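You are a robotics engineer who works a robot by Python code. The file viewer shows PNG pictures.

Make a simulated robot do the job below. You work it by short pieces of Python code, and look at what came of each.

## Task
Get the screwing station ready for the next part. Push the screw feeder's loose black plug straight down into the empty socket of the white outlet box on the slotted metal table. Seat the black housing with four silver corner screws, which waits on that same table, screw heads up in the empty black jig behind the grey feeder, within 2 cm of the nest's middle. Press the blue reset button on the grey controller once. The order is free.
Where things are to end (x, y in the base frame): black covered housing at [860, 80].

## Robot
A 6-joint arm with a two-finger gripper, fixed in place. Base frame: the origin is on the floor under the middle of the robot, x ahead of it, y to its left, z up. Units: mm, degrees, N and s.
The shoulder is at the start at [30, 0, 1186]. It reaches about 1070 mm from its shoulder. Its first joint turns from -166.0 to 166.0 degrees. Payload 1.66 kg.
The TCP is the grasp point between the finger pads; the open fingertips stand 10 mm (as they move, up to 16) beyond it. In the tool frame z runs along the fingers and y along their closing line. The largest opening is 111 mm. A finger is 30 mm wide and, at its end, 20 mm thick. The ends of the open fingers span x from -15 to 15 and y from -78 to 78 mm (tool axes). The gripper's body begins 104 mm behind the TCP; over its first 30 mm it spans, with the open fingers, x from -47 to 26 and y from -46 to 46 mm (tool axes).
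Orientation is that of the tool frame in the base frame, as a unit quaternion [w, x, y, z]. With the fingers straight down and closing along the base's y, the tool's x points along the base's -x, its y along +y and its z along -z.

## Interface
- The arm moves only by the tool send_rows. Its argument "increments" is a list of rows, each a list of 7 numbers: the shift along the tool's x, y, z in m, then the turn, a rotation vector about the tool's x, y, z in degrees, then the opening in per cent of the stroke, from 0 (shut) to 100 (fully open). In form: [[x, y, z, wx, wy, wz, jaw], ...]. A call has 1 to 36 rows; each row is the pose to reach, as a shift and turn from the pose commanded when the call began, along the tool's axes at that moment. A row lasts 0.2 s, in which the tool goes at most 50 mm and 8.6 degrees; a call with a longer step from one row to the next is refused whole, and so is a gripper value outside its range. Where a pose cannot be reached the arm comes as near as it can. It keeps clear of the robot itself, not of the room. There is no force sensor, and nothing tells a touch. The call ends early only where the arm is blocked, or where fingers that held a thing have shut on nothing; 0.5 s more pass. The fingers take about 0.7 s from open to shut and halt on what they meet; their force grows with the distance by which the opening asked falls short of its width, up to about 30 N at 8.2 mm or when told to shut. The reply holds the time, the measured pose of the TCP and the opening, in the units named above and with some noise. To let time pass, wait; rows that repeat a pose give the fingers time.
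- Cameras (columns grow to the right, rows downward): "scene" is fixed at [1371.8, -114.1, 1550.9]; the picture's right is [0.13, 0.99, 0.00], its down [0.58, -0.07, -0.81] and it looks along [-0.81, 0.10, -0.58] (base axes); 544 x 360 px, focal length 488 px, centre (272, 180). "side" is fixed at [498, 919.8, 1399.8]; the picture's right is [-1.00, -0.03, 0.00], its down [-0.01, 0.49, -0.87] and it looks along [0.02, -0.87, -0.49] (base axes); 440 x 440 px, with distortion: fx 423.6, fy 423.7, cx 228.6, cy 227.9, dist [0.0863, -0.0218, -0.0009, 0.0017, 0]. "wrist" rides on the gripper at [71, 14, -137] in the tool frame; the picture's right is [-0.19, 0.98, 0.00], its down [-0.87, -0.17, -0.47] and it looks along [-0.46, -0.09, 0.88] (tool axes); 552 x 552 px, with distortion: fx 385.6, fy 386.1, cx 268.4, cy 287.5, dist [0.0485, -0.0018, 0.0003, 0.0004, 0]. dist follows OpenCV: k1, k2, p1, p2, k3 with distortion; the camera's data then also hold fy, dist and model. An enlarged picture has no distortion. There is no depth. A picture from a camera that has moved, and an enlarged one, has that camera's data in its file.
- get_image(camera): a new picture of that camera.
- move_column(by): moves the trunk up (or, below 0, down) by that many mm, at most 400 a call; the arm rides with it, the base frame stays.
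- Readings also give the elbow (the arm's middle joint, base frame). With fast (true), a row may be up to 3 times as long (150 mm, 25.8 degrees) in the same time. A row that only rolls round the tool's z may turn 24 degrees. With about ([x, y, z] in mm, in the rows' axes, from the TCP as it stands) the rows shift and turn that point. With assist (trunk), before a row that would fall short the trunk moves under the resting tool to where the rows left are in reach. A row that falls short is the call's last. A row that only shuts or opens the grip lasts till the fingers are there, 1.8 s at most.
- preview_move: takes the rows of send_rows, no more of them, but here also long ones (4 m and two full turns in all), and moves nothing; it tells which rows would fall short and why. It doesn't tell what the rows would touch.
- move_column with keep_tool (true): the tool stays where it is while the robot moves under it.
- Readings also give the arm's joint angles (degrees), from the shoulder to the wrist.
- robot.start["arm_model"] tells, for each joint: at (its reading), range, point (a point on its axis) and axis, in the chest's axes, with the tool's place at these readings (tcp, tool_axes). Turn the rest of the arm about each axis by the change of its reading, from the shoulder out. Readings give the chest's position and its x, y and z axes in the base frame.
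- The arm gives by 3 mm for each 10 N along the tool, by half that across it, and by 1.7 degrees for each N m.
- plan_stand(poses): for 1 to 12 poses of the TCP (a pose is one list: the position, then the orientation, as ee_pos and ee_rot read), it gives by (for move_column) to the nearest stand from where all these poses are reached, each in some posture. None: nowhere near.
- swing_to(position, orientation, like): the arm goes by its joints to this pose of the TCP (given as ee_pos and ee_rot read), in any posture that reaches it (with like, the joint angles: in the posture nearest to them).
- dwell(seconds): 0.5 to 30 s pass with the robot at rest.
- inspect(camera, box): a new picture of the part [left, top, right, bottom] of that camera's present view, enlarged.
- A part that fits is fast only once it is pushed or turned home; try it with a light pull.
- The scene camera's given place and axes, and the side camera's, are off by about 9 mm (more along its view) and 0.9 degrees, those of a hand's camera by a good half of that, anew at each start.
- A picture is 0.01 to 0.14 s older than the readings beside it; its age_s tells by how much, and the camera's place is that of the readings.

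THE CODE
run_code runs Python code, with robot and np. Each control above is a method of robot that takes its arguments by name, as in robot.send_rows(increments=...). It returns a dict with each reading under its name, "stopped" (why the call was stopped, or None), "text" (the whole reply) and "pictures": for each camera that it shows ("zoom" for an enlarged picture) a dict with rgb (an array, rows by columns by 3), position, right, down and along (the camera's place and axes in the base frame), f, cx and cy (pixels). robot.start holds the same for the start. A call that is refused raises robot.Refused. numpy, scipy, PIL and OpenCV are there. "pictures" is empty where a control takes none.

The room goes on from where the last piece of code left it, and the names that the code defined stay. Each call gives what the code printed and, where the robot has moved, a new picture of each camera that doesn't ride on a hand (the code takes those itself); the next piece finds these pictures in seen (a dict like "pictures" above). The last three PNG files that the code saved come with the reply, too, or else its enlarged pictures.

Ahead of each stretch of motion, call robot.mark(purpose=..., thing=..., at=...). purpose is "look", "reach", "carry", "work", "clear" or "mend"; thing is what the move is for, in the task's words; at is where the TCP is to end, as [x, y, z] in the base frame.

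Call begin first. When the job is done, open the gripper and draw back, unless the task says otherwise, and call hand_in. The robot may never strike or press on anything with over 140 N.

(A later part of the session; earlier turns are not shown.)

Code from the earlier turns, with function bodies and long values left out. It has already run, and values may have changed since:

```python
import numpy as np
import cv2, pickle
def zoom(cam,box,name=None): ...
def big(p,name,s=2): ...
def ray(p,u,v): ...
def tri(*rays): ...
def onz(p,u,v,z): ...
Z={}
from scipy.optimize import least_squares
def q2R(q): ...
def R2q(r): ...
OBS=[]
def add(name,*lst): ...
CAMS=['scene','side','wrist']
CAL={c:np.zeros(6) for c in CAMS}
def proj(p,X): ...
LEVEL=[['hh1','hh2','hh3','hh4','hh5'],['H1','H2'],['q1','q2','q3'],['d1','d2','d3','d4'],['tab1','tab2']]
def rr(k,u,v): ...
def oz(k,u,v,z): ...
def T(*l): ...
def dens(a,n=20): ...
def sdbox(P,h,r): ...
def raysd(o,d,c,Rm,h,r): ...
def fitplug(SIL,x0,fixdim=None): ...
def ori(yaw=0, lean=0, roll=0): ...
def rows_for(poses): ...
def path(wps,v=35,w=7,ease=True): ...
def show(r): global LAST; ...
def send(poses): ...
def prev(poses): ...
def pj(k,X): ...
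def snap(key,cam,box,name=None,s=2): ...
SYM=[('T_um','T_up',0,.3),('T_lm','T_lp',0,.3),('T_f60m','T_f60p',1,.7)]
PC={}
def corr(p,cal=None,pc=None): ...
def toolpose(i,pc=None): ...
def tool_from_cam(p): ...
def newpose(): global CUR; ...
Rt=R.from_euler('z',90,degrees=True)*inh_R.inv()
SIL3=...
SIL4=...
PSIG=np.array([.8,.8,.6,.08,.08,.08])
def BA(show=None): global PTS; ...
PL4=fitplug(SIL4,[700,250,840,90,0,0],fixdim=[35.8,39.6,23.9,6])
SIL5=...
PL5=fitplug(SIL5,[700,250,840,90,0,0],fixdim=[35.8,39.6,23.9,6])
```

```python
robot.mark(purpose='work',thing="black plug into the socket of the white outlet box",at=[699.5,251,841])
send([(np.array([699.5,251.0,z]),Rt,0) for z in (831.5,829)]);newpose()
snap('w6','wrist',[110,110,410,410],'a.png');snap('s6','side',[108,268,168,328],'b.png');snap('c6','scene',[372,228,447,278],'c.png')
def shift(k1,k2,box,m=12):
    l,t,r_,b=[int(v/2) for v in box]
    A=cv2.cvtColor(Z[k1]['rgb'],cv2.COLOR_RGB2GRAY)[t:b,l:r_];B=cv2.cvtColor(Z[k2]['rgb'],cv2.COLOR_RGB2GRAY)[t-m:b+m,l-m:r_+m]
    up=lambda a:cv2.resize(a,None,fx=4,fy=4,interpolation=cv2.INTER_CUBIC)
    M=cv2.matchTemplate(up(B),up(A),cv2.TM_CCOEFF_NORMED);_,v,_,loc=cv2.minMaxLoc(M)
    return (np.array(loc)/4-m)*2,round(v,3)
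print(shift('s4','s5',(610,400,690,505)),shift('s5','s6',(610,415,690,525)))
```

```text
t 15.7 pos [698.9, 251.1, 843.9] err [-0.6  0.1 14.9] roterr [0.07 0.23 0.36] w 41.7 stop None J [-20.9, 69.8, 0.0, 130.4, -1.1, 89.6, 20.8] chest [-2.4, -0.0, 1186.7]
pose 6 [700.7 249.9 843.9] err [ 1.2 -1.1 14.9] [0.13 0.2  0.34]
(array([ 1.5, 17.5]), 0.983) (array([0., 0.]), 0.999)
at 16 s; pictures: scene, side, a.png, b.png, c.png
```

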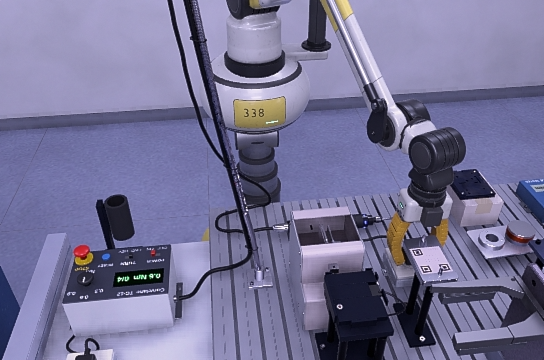

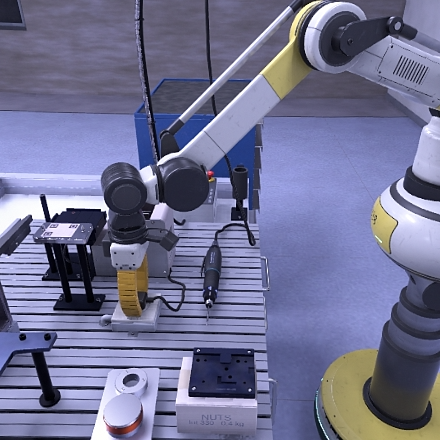

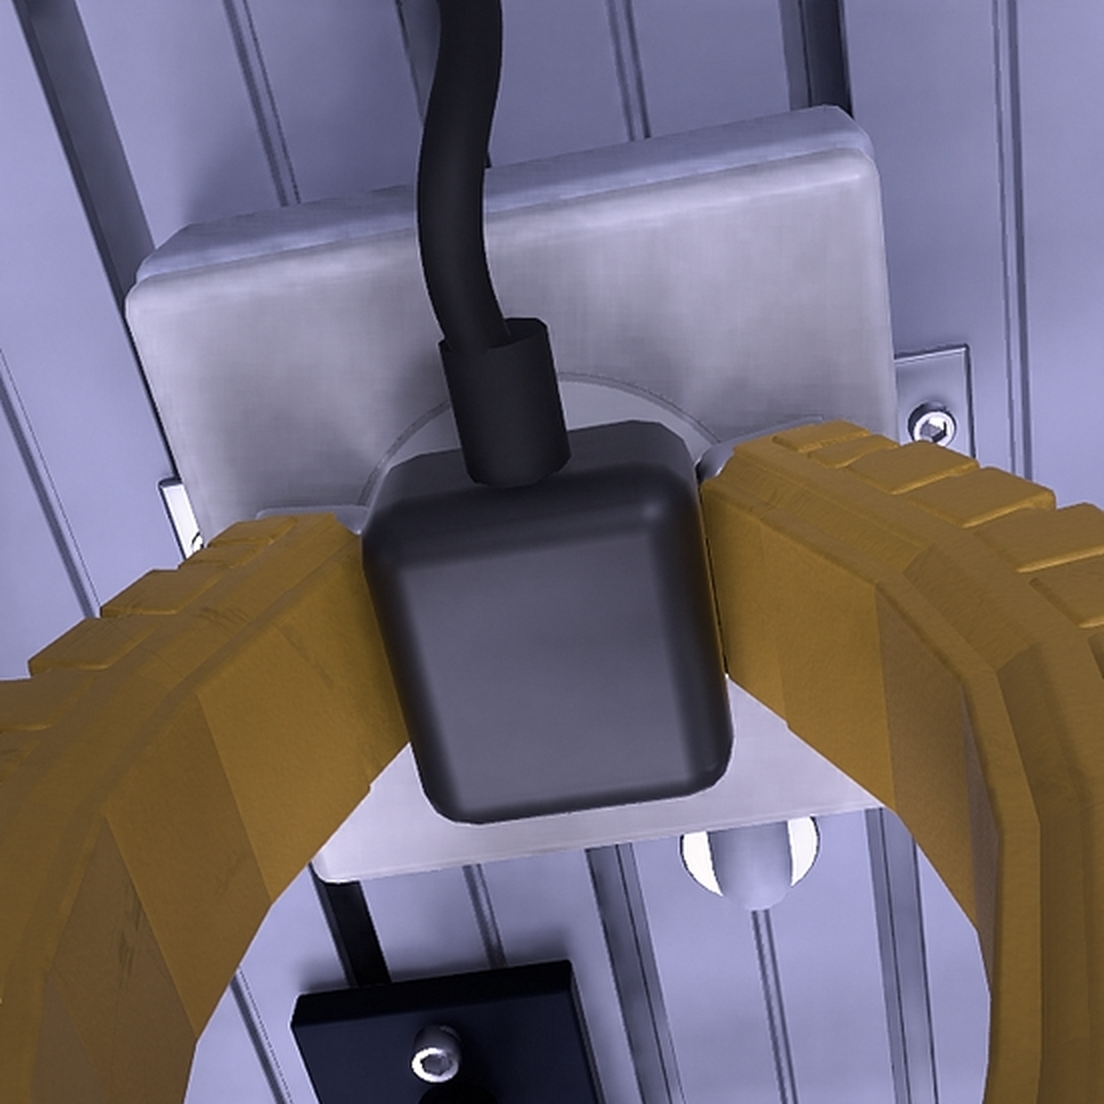

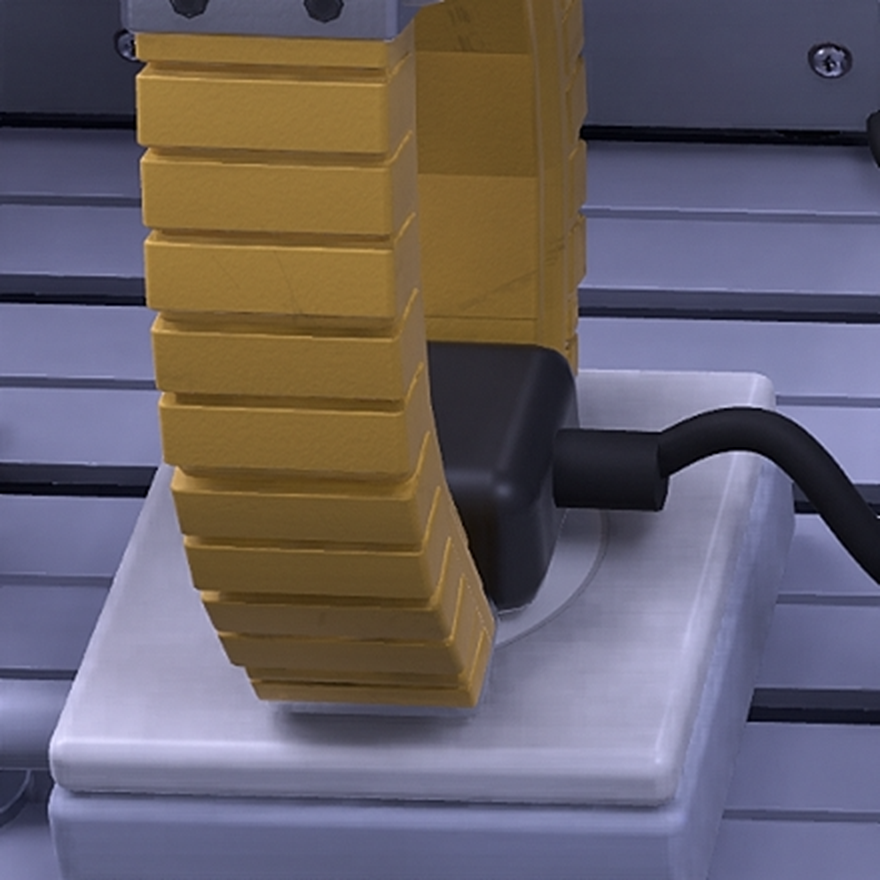

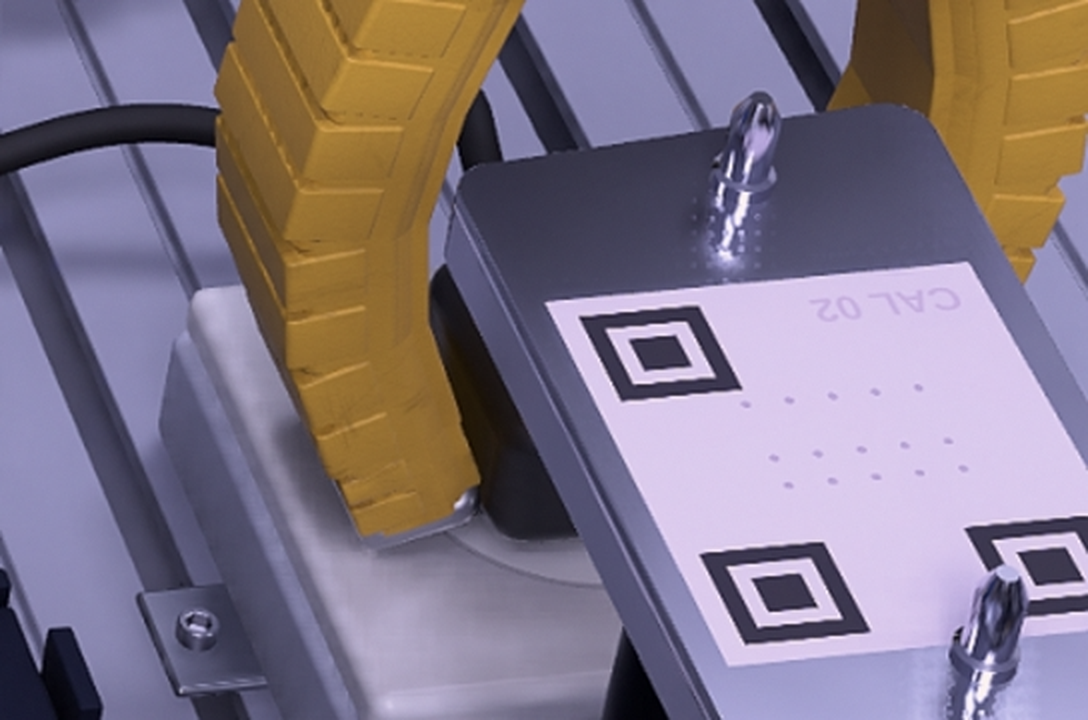

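```python
def oax(k,u,v,ax,val):
    o,d=rr(k,u,v);return (o+d*(val-o[ax])/d[ax]).round(1)
a=oax('c6',380,550,0,713);print(a, oax('c6',465,518,0,713),oax('c3',400,467,0,713.5),oax('c4',385,514,0,713))
print(oax('s6',380,715,1,500-a[1]))
snap('c6z','scene',[392,253,416,269],'a.png');snap('s6z','side',[132,298,156,322],'b.png');snap('s6f','side',[160,225,190,255],'c.png')
```

```text
[713.  219.1 825.2] [713.  230.7 830. ] [713.5 216.7 859.2] [713.  218.8 832.5]
[700.5 280.9 824.7]
at 16 s; pictures: a.png, b.png, c.png
```

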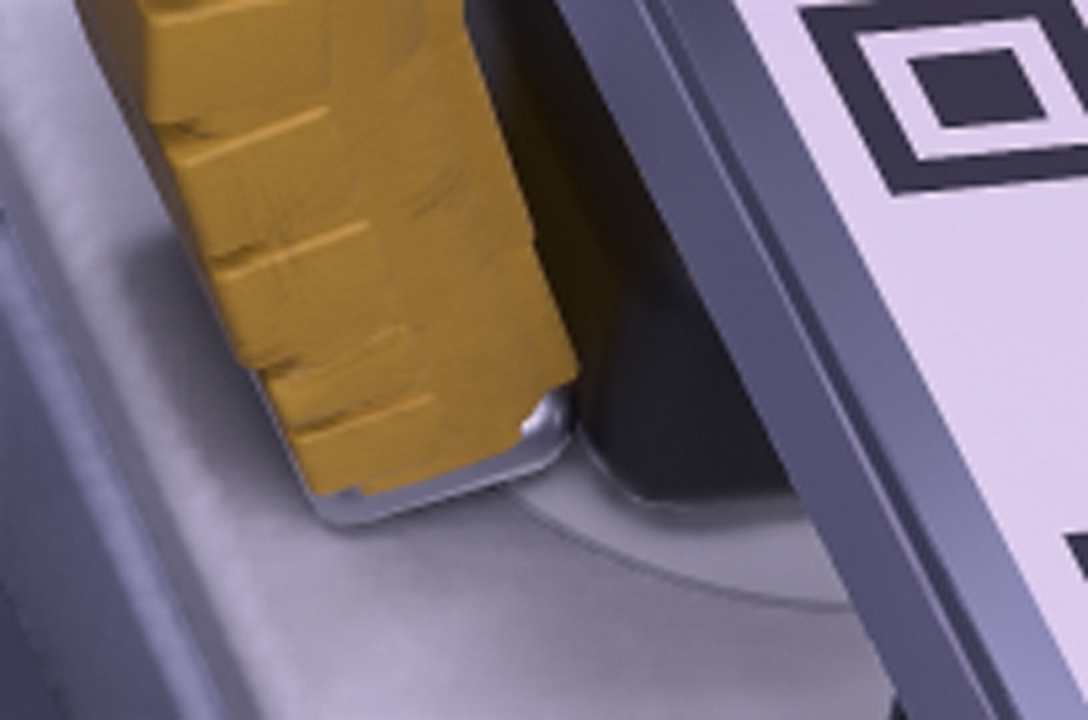

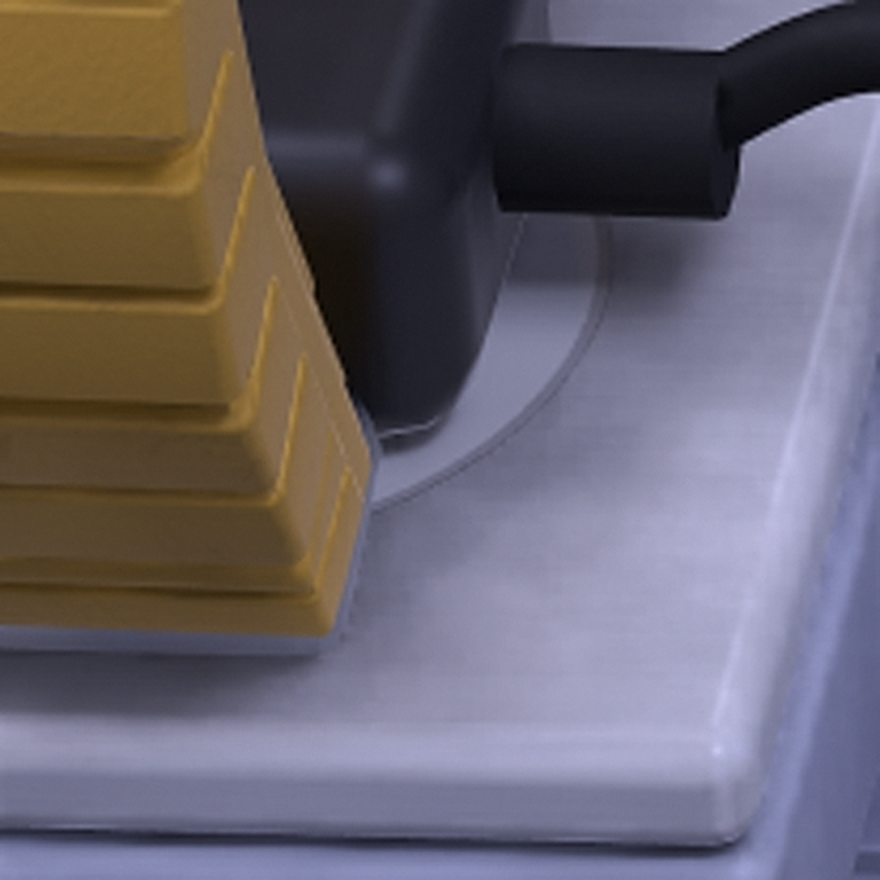

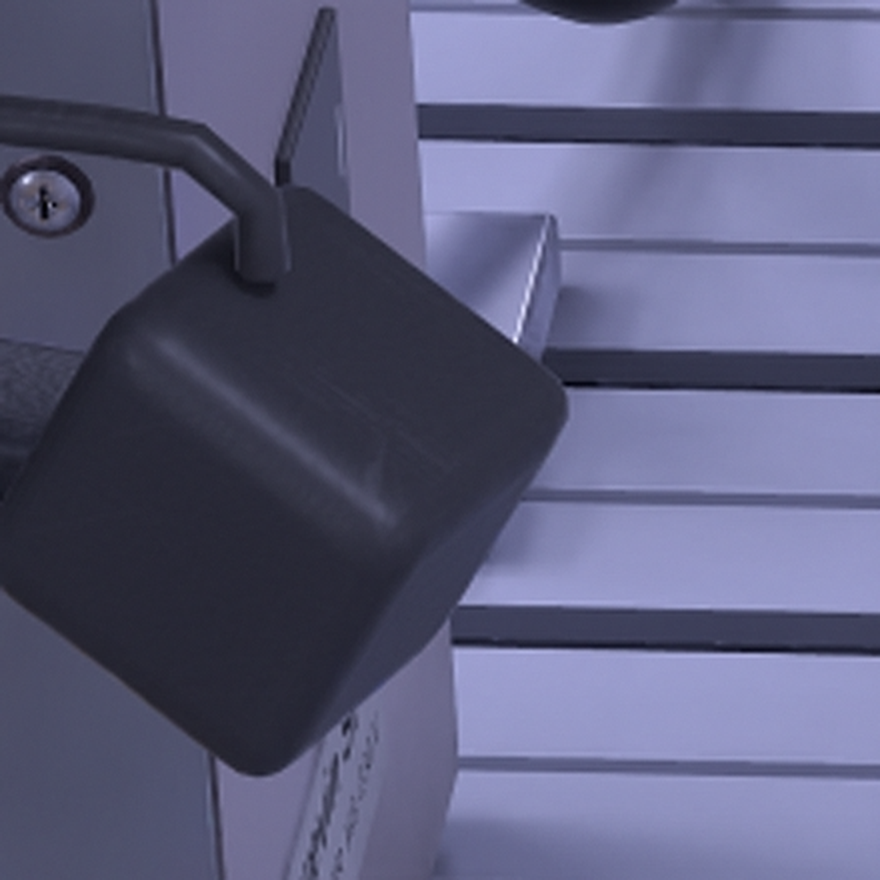

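```python
robot.mark(purpose='work',thing="black plug into the socket of the white outlet box",at=[699.5,251,849])
q=lambda z,j:(np.array([699.5,251.0,z]),Rt,j)
send([q(836,0),q(844,0),q(849,0),q(849,40),q(853,40),q(856.3,40),q(856.3,0),q(852,0),q(847,0),q(843,0),q(839,0),q(836,0)]);newpose()
snap('w7','wrist',[110,110,410,410],'a.png');snap('s7','side',[108,268,168,328],'b.png');snap('c7','scene',[372,228,447,278],'c.png')
print(shift('s6','s7',(610,415,690,525)))
```

```text
t 19.7 pos [700.4, 249.5, 847.9] err [ 0.9 -1.5 11.9] roterr [ 0.3  -0.12  0.02] w 47.5 stop None J [-20.8, 69.2, 0.0, 130.3, -1.0, 89.3, 21.3] chest [-1.9, 0.2, 1186.7]
pose 7 [699.6 249.7 846.4] err [ 0.1 -1.3 10.4] [ 0.15 -0.1  -0.06]
(array([-2. ,  4.5]), 0.988)
at 20 s; pictures: scene, side, a.png, b.png, c.png
```

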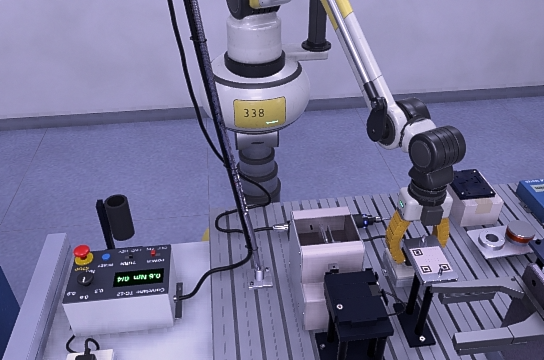

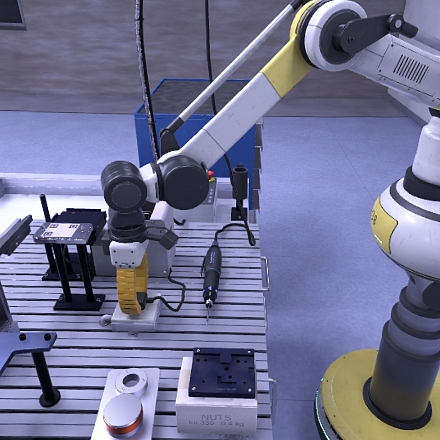

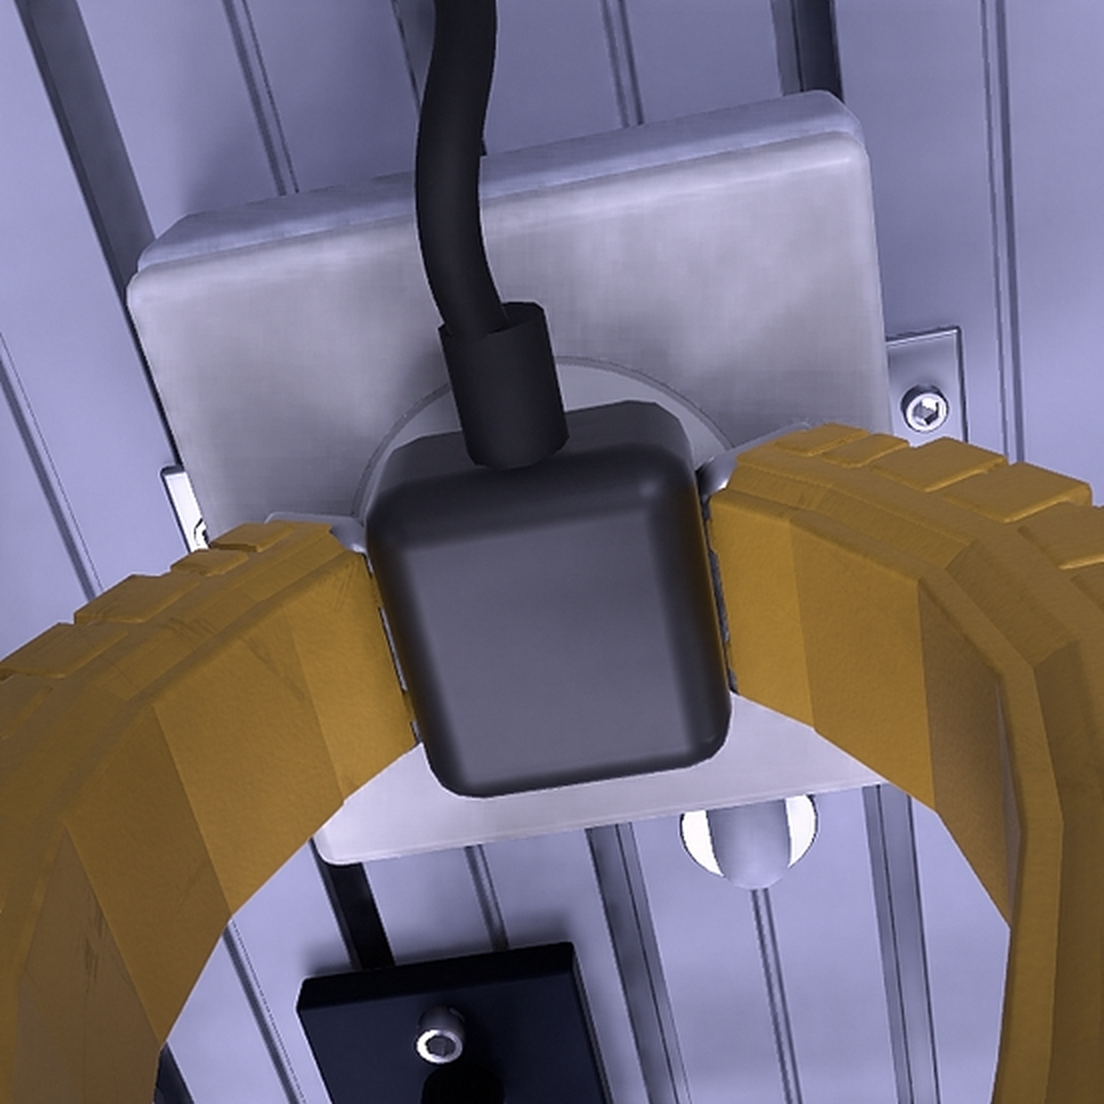

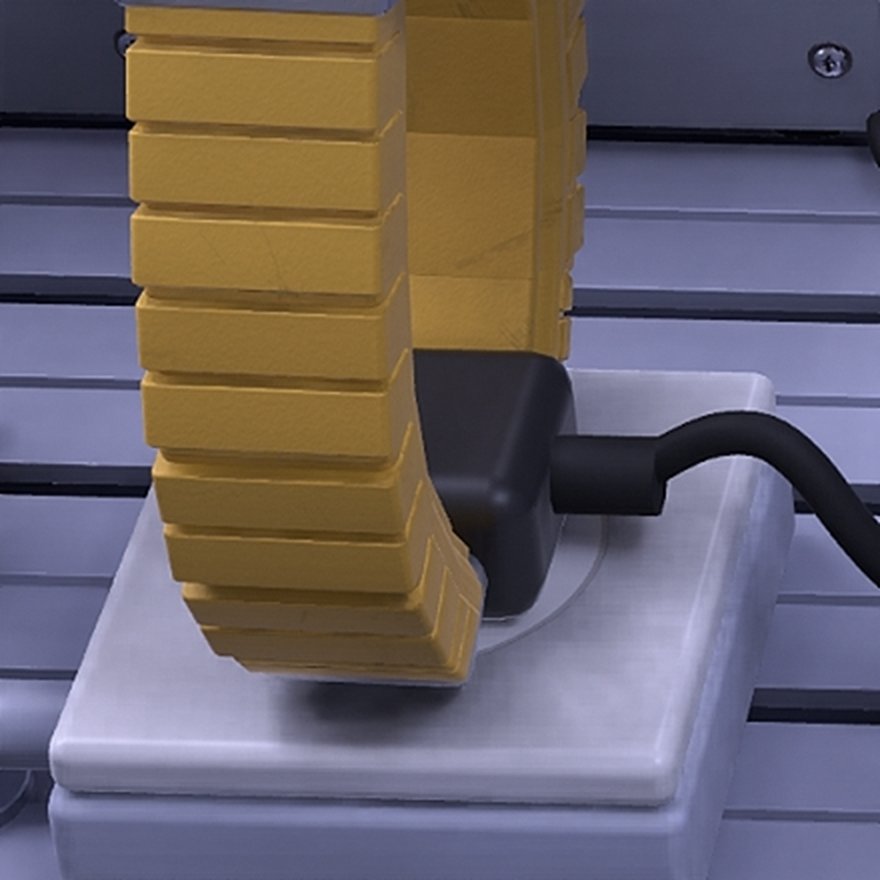

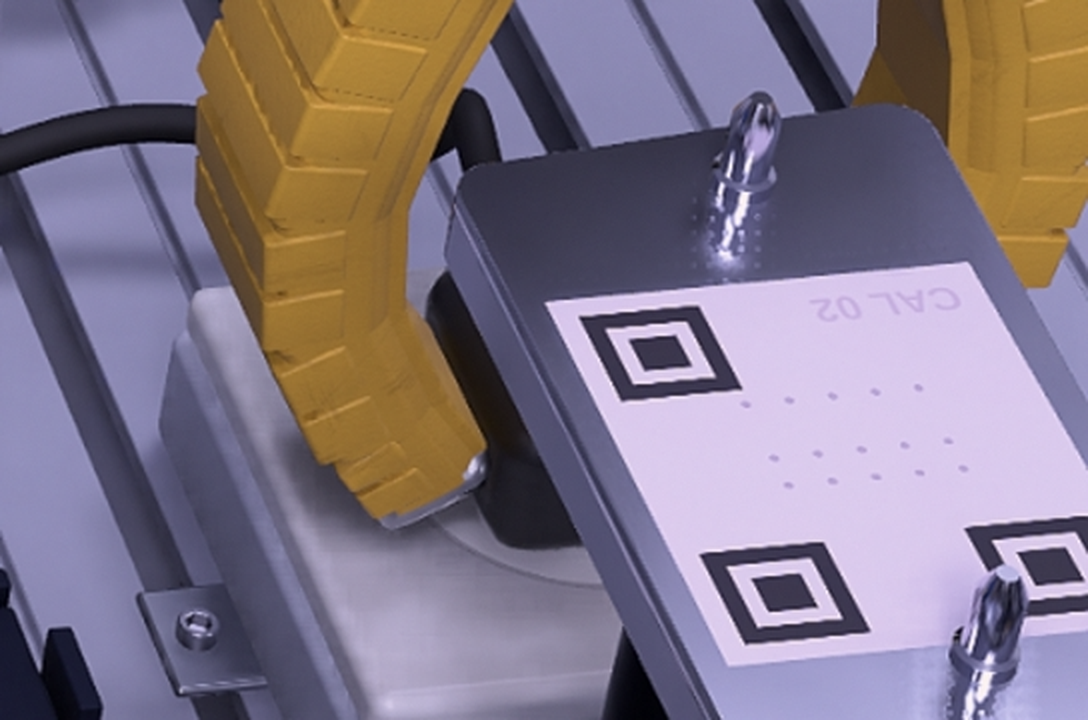

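```python
robot.mark(purpose='work',thing="black plug, light pull to check that it holds",at=[699.5,251,856])
send([q(843,0),q(850,0),q(855,0),q(858.5,0)]);newpose()
snap('s8','side',[108,268,168,328],'b.png');snap('c8','scene',[372,228,447,278],'c.png')
print(shift('s7','s8',(610,415,690,525)))
for n,uv in dict(a=(241,114),b=(746,127),c=(756,498),d=(196,482)).items(): print('housing',n,oz('s_h',*uv,PTS['hh1'][2]+(5 if n in'ab' else 0)))
print({k:PTS[k].round(1) for k in ('hA','hB','hC','hD','hh1')})
print('box top',T(('s_h',90,580),('c_h',867,432),('w_h',755,716)),T(('s_h',150,193),('c_h',477,465),('w_h',277,790)))
zj=PTS['jdot'][2];print(zj)
for n,uv in dict(a=(150,153),b=(642,106),c=(800,579),d=(296,634),n1=(594,233),n2=(640,368),n3=(686,222),n4=(719,364)).items(): print('jig',n,oz('c_j2',*uv,zj))
for n,uv in dict(my1=(143,178),my2=(161,177),my3=(254,573),my4=(277,571),py1=(667,121),py2=(685,120),py3=(691,177),py4=(706,175),py5=(738,297),py6=(756,295),py7=(789,429),py8=(807,427),mx1=(157,123),mx2=(158,130),mx3=(228,126),mx4=(569,92),mx5=(641,87),px1=(424,622),px2=(428,631),px3=(686,594),px4=(689,603)).items(): print('fence',n,oz('c_j2',*uv,zj+4.5))
```

```text
t 20.9 pos [699.8, 248.5, 857.2] err [ 0.3 -2.5 -1.3] roterr [ 0.18 -0.34  0.02] w 31.1 stop None J [-20.9, 67.5, 0.0, 129.9, -1.2, 89.1, 21.3] chest [0.7, 0.8, 1184.2]
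pose 8 [700.4 250.1 856.5] err [ 0.9 -0.9 -2. ] [ 0.12 -0.29 -0.1 ]
(array([0., 0.]), 0.985)
housing a [567.8 409.2 877. ]
housing b [469.2 409.3 877. ]
housing c [469.2 492.1 872. ]
housing d [567.7 491.9 872. ]
{'hA': array([477. , 414.9, 876.2]), 'hB': array([477.1, 484.5, 871.1]), 'hC': array([560.3, 414.7, 876.3]), 'hD': array([560.3, 484.4, 871.2]), 'hh1': array([513.1, 447.4, 872. ])}
box top (array([585.8, 503.5, 860.4]), [0.3, 0.1, 0.4]) (array([585.7, 414.2, 860.3]), [0.2, 0.2, 0.1])
930.7950703486727
jig a [811.9  40.2 930.8]
jig b [812.3 123.7 930.8]
jig c [909.3 119.3 930.8]
jig d [909.2  41.5 930.8]
jig n1 [838.4 107.9 930.8]
jig n2 [866.5 107.2 930.8]
jig n3 [838.  123.4 930.8]
jig n4 [867.4 119.7 930.8]
fence my1 [821.1  36.8 935.3]
fence my2 [821.3  39.8 935.3]
fence my3 [900.9  36.7 935.3]
fence my4 [901.   40.2 935.3]
fence py1 [820.2 125.  935.3]
fence py2 [820.3 128.  935.3]
fence py3 [832.6 125.3 935.3]
fence py4 [832.5 127.8 935.3]
fence py5 [858.2 125.1 935.3]
fence py6 [858.2 128.1 935.3]
fence py7 [884.9 124.8 935.3]
fence py8 [884.9 127.7 935.3]
fence mx1 [809.6  41.6 935.3]
fence mx2 [811.1  41.5 935.3]
fence mx3 [811.8  53.1 935.3]
fence mx4 [811.8 110.9 935.3]
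fence mx5 [812.2 123.  935.3]
fence px1 [913.   59.7 935.3]
fence px2 [914.6  59.9 935.3]
fence px3 [913.1  99.8 935.3]
fence px4 [914.7  99.8 935.3]
at 21 s; pictures: scene, side, b.png, c.png
```

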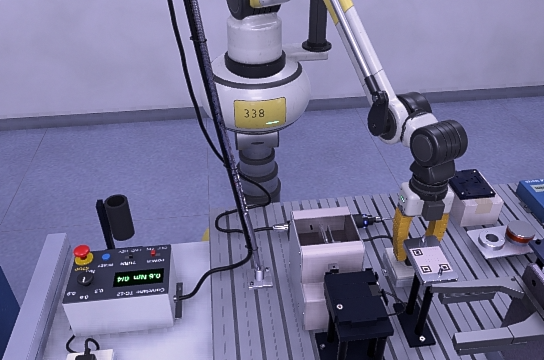

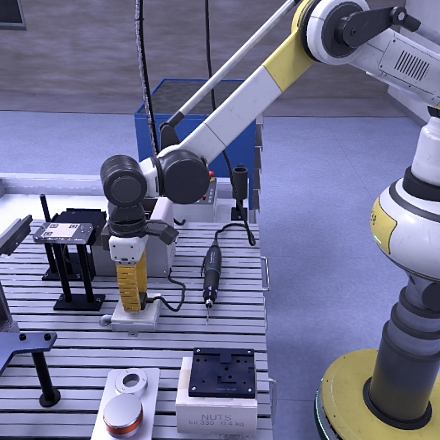

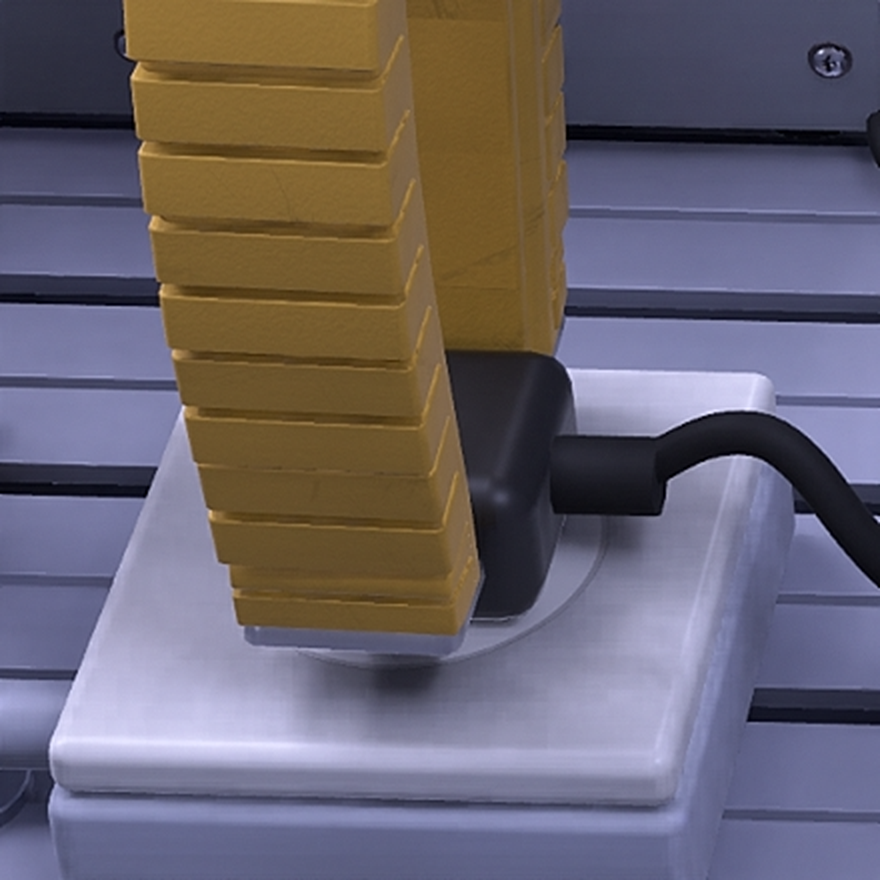

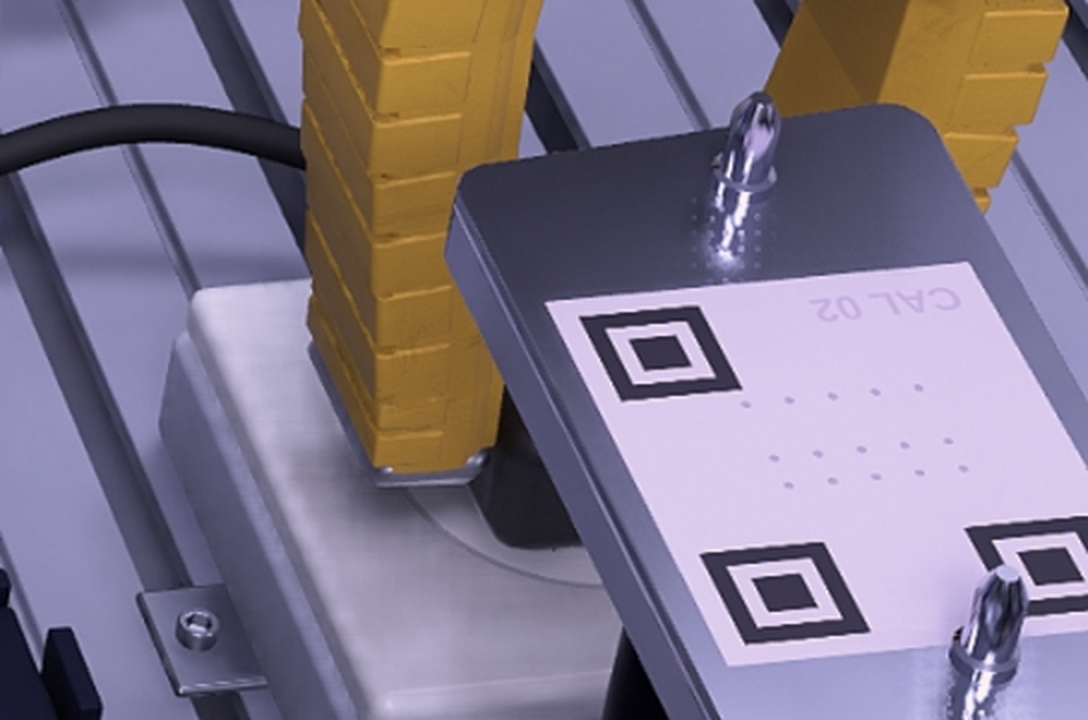

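```python
Rh=ori(0,11,-3);zt=Rh.apply([0,0,1]);print(zt)
print(robot.plan_stand(poses=[[847,83,950]+R2q(Rh),[847,83,980]+R2q(Rh),[500,451,881]+R2q(Rh)])['text'])
GH=np.array([500.5,451.0,881.4])
robot.mark(purpose='clear',thing="black plug",at=[697,254,895])
send([q(855.5,0),q(855.5,50),q(868,52),(np.array([697,254,895.]),Rt,58)])
robot.mark(purpose='reach',thing="black housing with four silver corner screws",at=GH.tolist())
P=path([([660,290,935],ori(0,3,-1),72),([520,425,940],Rh,90),(GH-28*zt,Rh,90)],v=35)
prev(P);send(P);newpose()
snap('w9','wrist',[0,0,552,552],'a.png');snap('s9','side',[175,315,285,425],'b.png');snap('c9','scene',[415,140,520,210],'c.png')
snap('s9p','side',[108,268,168,328]);print(shift('s7','s9p',(610,415,690,525)))
```

```text
[ 0.190809  -0.0513744 -0.9802819]
by: 0.0
t 22.8 pos [696.2, 252.5, 894.3] err [-0.8 -1.5 -0.7] roterr [ 0.18 -0.35 -0.09] w 64.6 stop None J [-21.1, 63.3, 0.0, 127.4, -1.1, 89.1, 21.6] chest [0.2, 0.8, 1184.3]
11 every row is in reach
t 25.5 pos [495.3, 452.6, 906.3] err [ 0.1  0.2 -2.5] roterr [-0.09  0.09 -0.18] w 100.7 stop None J [-48.0, 52.9, 0.0, 138.7, -10.1, 85.0, 48.2] chest [0.4, 0.8, 1184.3]
pose 9 [495.9 451.9 906.8] err [ 0.7 -0.6 -2. ] [-0.08  0.23 -0.09]
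(array([0., 0.]), 0.987)
at 26 s; pictures: scene, side, a.png, b.png, c.png
```

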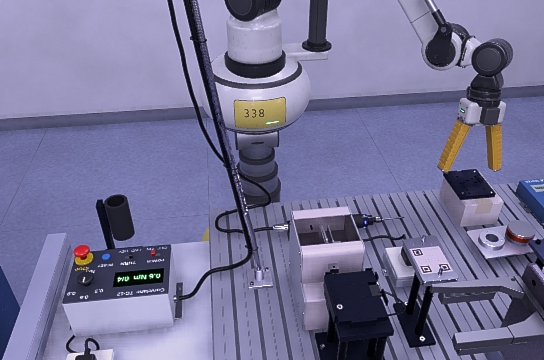

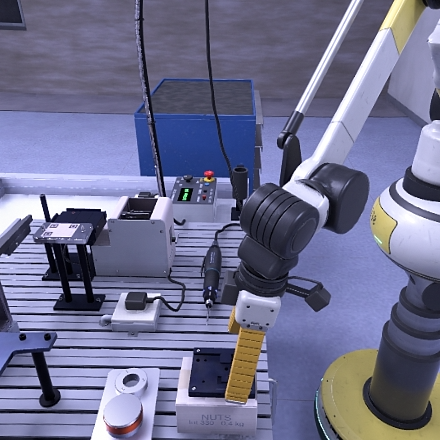

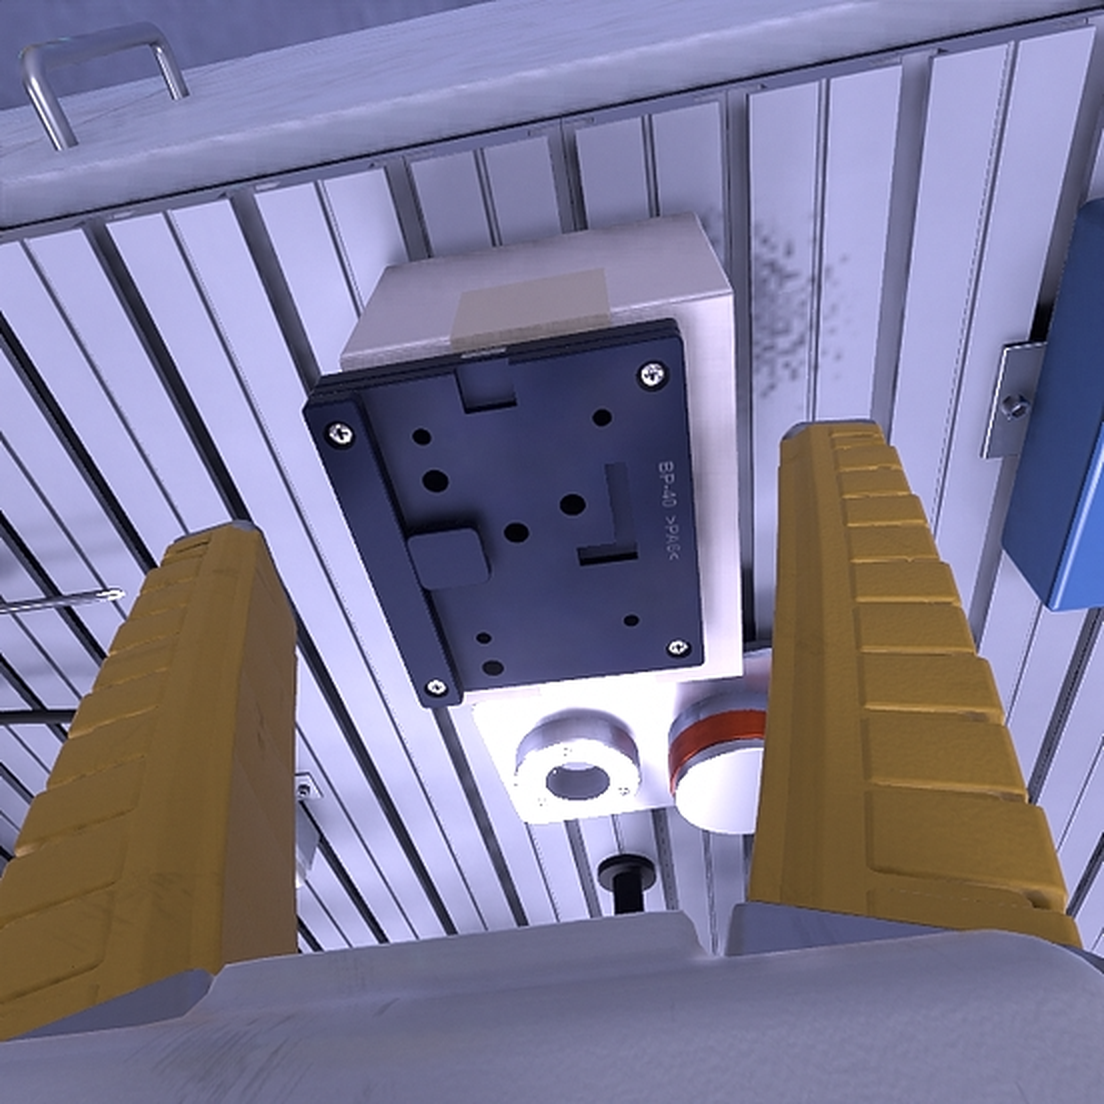

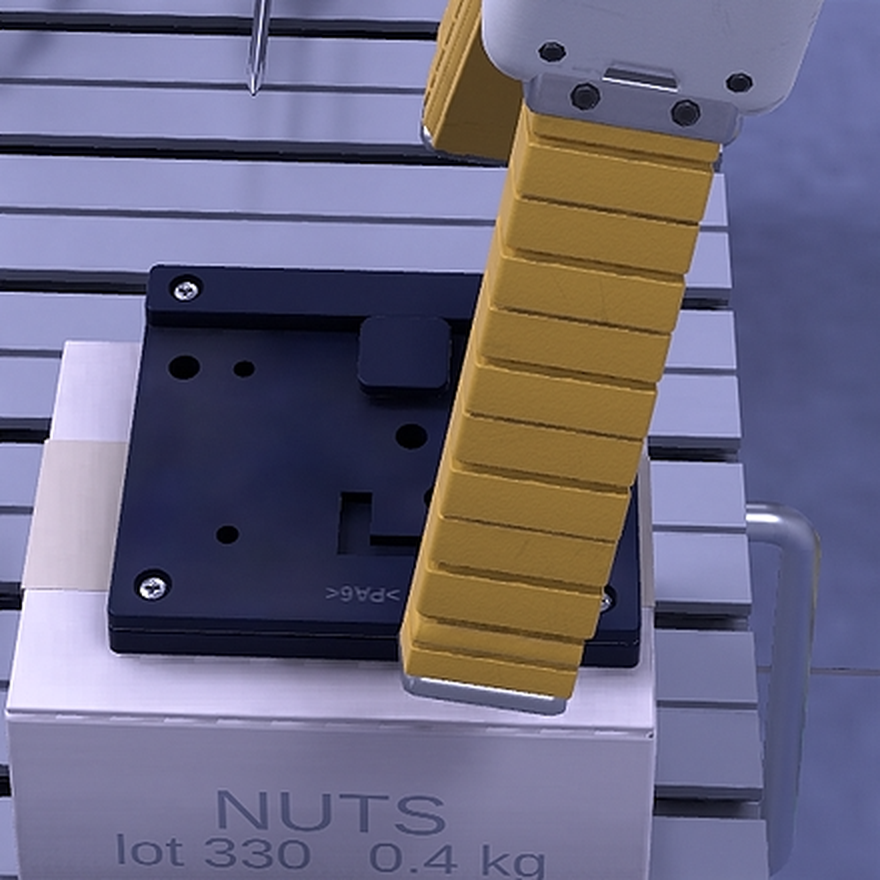

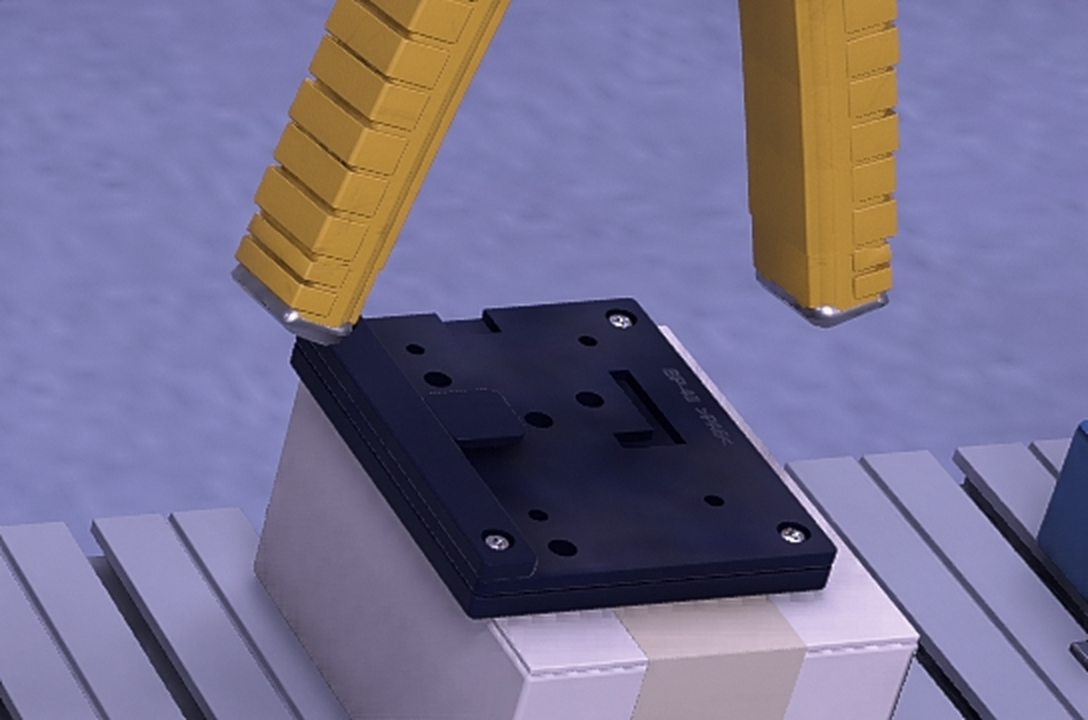

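```python
for n,uv in dict(hA=(341,433),hB=(651,374),hC=(436,687),hD=(678,647),hh1=(516,532),hh2=(631,620),hh3=(602,417),hh4=(492,667),hh5=(421,436),sdtip=(124,594),tab2=(304,791)).items(): add(n,('w9',*uv))
add('T_lm',('s9',552,50));add('T_lp',('s9',739,82))
BA(['T_','H','hA','hB','hC','hD','hh1','jdot','reset'])
def intool(k,u,v,ax,val):
    tp,tr=toolpose(Z[k]['pose']);o,d=rr(k,u,v);o,d=tr.inv().apply(o-tp),tr.inv().apply(d)
    return (o+d*(val-o[ax])/d[ax]).round(1)
print(toolpose(9)[0])
print('tips',intool('c9',330,344,0,-13),intool('c9',825,327,0,-13))
print('inner edge',intool('c9',358,320,0,-15),intool('c9',420,185,0,-15),intool('c9',806,303,0,-15),intool('c9',805,170,0,-15))
for n,uv in dict(a=(241,114),b=(746,127),c=(756,498),d=(196,482)).items(): print('housing',n,oz('s_h',*uv,PTS['hh1'][2]+(5 if n in'ab' else 0)))
zh=PTS['hh1'][2]
print('edges y',oz('w9',686,400,zh),oz('w9',700,620,zh),oz('w9',322,460,zh+5),oz('w9',405,660,zh+5),'x',oz('w9',600,347,zh),oz('w9',580,679,zh))
print('box top',T(('s_h',90,580),('c_h',867,432),('w_h',755,716),('w9',743,676)))
```

```text
scene [-1.84  0.13  0.9  -0.57 -0.42  0.14] [2.22 2.28 2.69 0.11 0.12 0.1 ]
side [ 0.06  3.84  7.45 -0.1   0.05 -0.28] [1.53 1.59 2.04 0.1  0.11 0.09]
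wrist [ 2.32  1.67 -2.78  0.06  0.19 -0.43] [0.5  0.74 1.08 0.11 0.1  0.13]
{0: [0.19, 0.13, -0.16, -0.01, 0.05, 0.05], 1: [0.11, -0.59, -0.42, -0.01, -0.01, -0.02], 2: [0.1, -0.19, 0.05, -0.0, -0.0, -0.0], 3: [-0.43, -0.68, 0.19, -0.0, 0.01, -0.05], 4: [0.02, 1.72, -0.1, 0.01, 0.0, 0.02], 5: [0.05, -0.81, 0.28, -0.02, -0.02, 0.02], 9: [-0.04, 0.97, 0.22, 0.01, -0.02, 0.01]}
H1 [701.1 240.2 827.9] [0.5 0.5 1.2]
H2 [701.1 259.1 827.9] [0.5 0.5 1.2]
T_f60m [ 13.  -32.4  14.7] [0.5 0.3 1. ]
T_f60p [13.  32.8 14.2] [0.6 0.4 1. ]
T_lm [ -15.3   43.6 -116.9] [0.2 1.3 1.5]
T_lp [  15.3   43.6 -116.9] [0.2 1.3 1.5]
T_um [ -15.2   43.4 -140.8] [0.2 1.4 1.5]
T_up [  15.3   43.5 -140.8] [0.2 1.5 1.5]
hA [477.1 414.2 876.2] [0.6 0.6 1.2]
hB [477.1 483.7 871.2] [0.7 0.7 1.2]
hC [560.2 414.  876.4] [0.6 0.6 1.1]
hD [560.2 483.7 871.3] [0.6 0.7 1.2]
hh1 [513.1 446.7 872.1] [0.6 0.7 1.2]
jdot [881.2  49.8 931. ] [0.9 0.9 1.3]
reset [ 605.2 -373.   823.3] [1.5 1.8 1.7]
[495.80823867 452.82890054 907.02562436]
tips [-13.  -59.6  15.9] [-13.   59.1  15.8]
inner edge [-15.  -55.1   9.2] [-15.  -46.7 -23. ] [-15.   51.7   8.8] [-15.   43.9 -23.9]
housing a [567.8 408.6 877.1]
housing b [469.3 408.6 877.1]
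housing c [469.2 491.3 872.1]
housing d [567.6 491.2 872.1]
edges y [484.2 490.5 872.1] [550.2 490.1 872.1] [482.5 408.3 877.1] [547.4 408.6 877.1] x [468.9 473.5 872.1] [567.9 454.6 872.1]
box top (array([585.8, 502.8, 860.7]), [0.6, 0.3, 0.1, 0.6])
at 26 s; pictures: none, as the robot has not moved
```

```python
GH=np.array([500.3,449.7,883.5])
robot.mark(purpose='reach',thing="black housing with four silver corner screws",at=GH.tolist())
send(path([(GH,Rh,83)],v=12)+[(GH,Rh,0)]);newpose()
snap('w10','wrist',[0,0,552,552],'a.png');snap('s10','side',[175,330,275,430],'b.png');snap('c10','scene',[420,150,510,210],'c.png')
```

```text
t 27.8 pos [500.0, 449.9, 884.5] err [-0.3  0.2  1. ] roterr [0.23 0.21 0.07] w 80.0 stop None J [-47.4, 55.5, 0.0, 141.0, -9.8, 84.7, 47.7] chest [0.3, 0.7, 1184.3]
pose 10 [501.1 448.4 884.7] err [ 0.8 -1.3  1.2] [ 0.27  0.15 -0.  ]
at 28 s; pictures: scene, side, a.png, b.png, c.png
```

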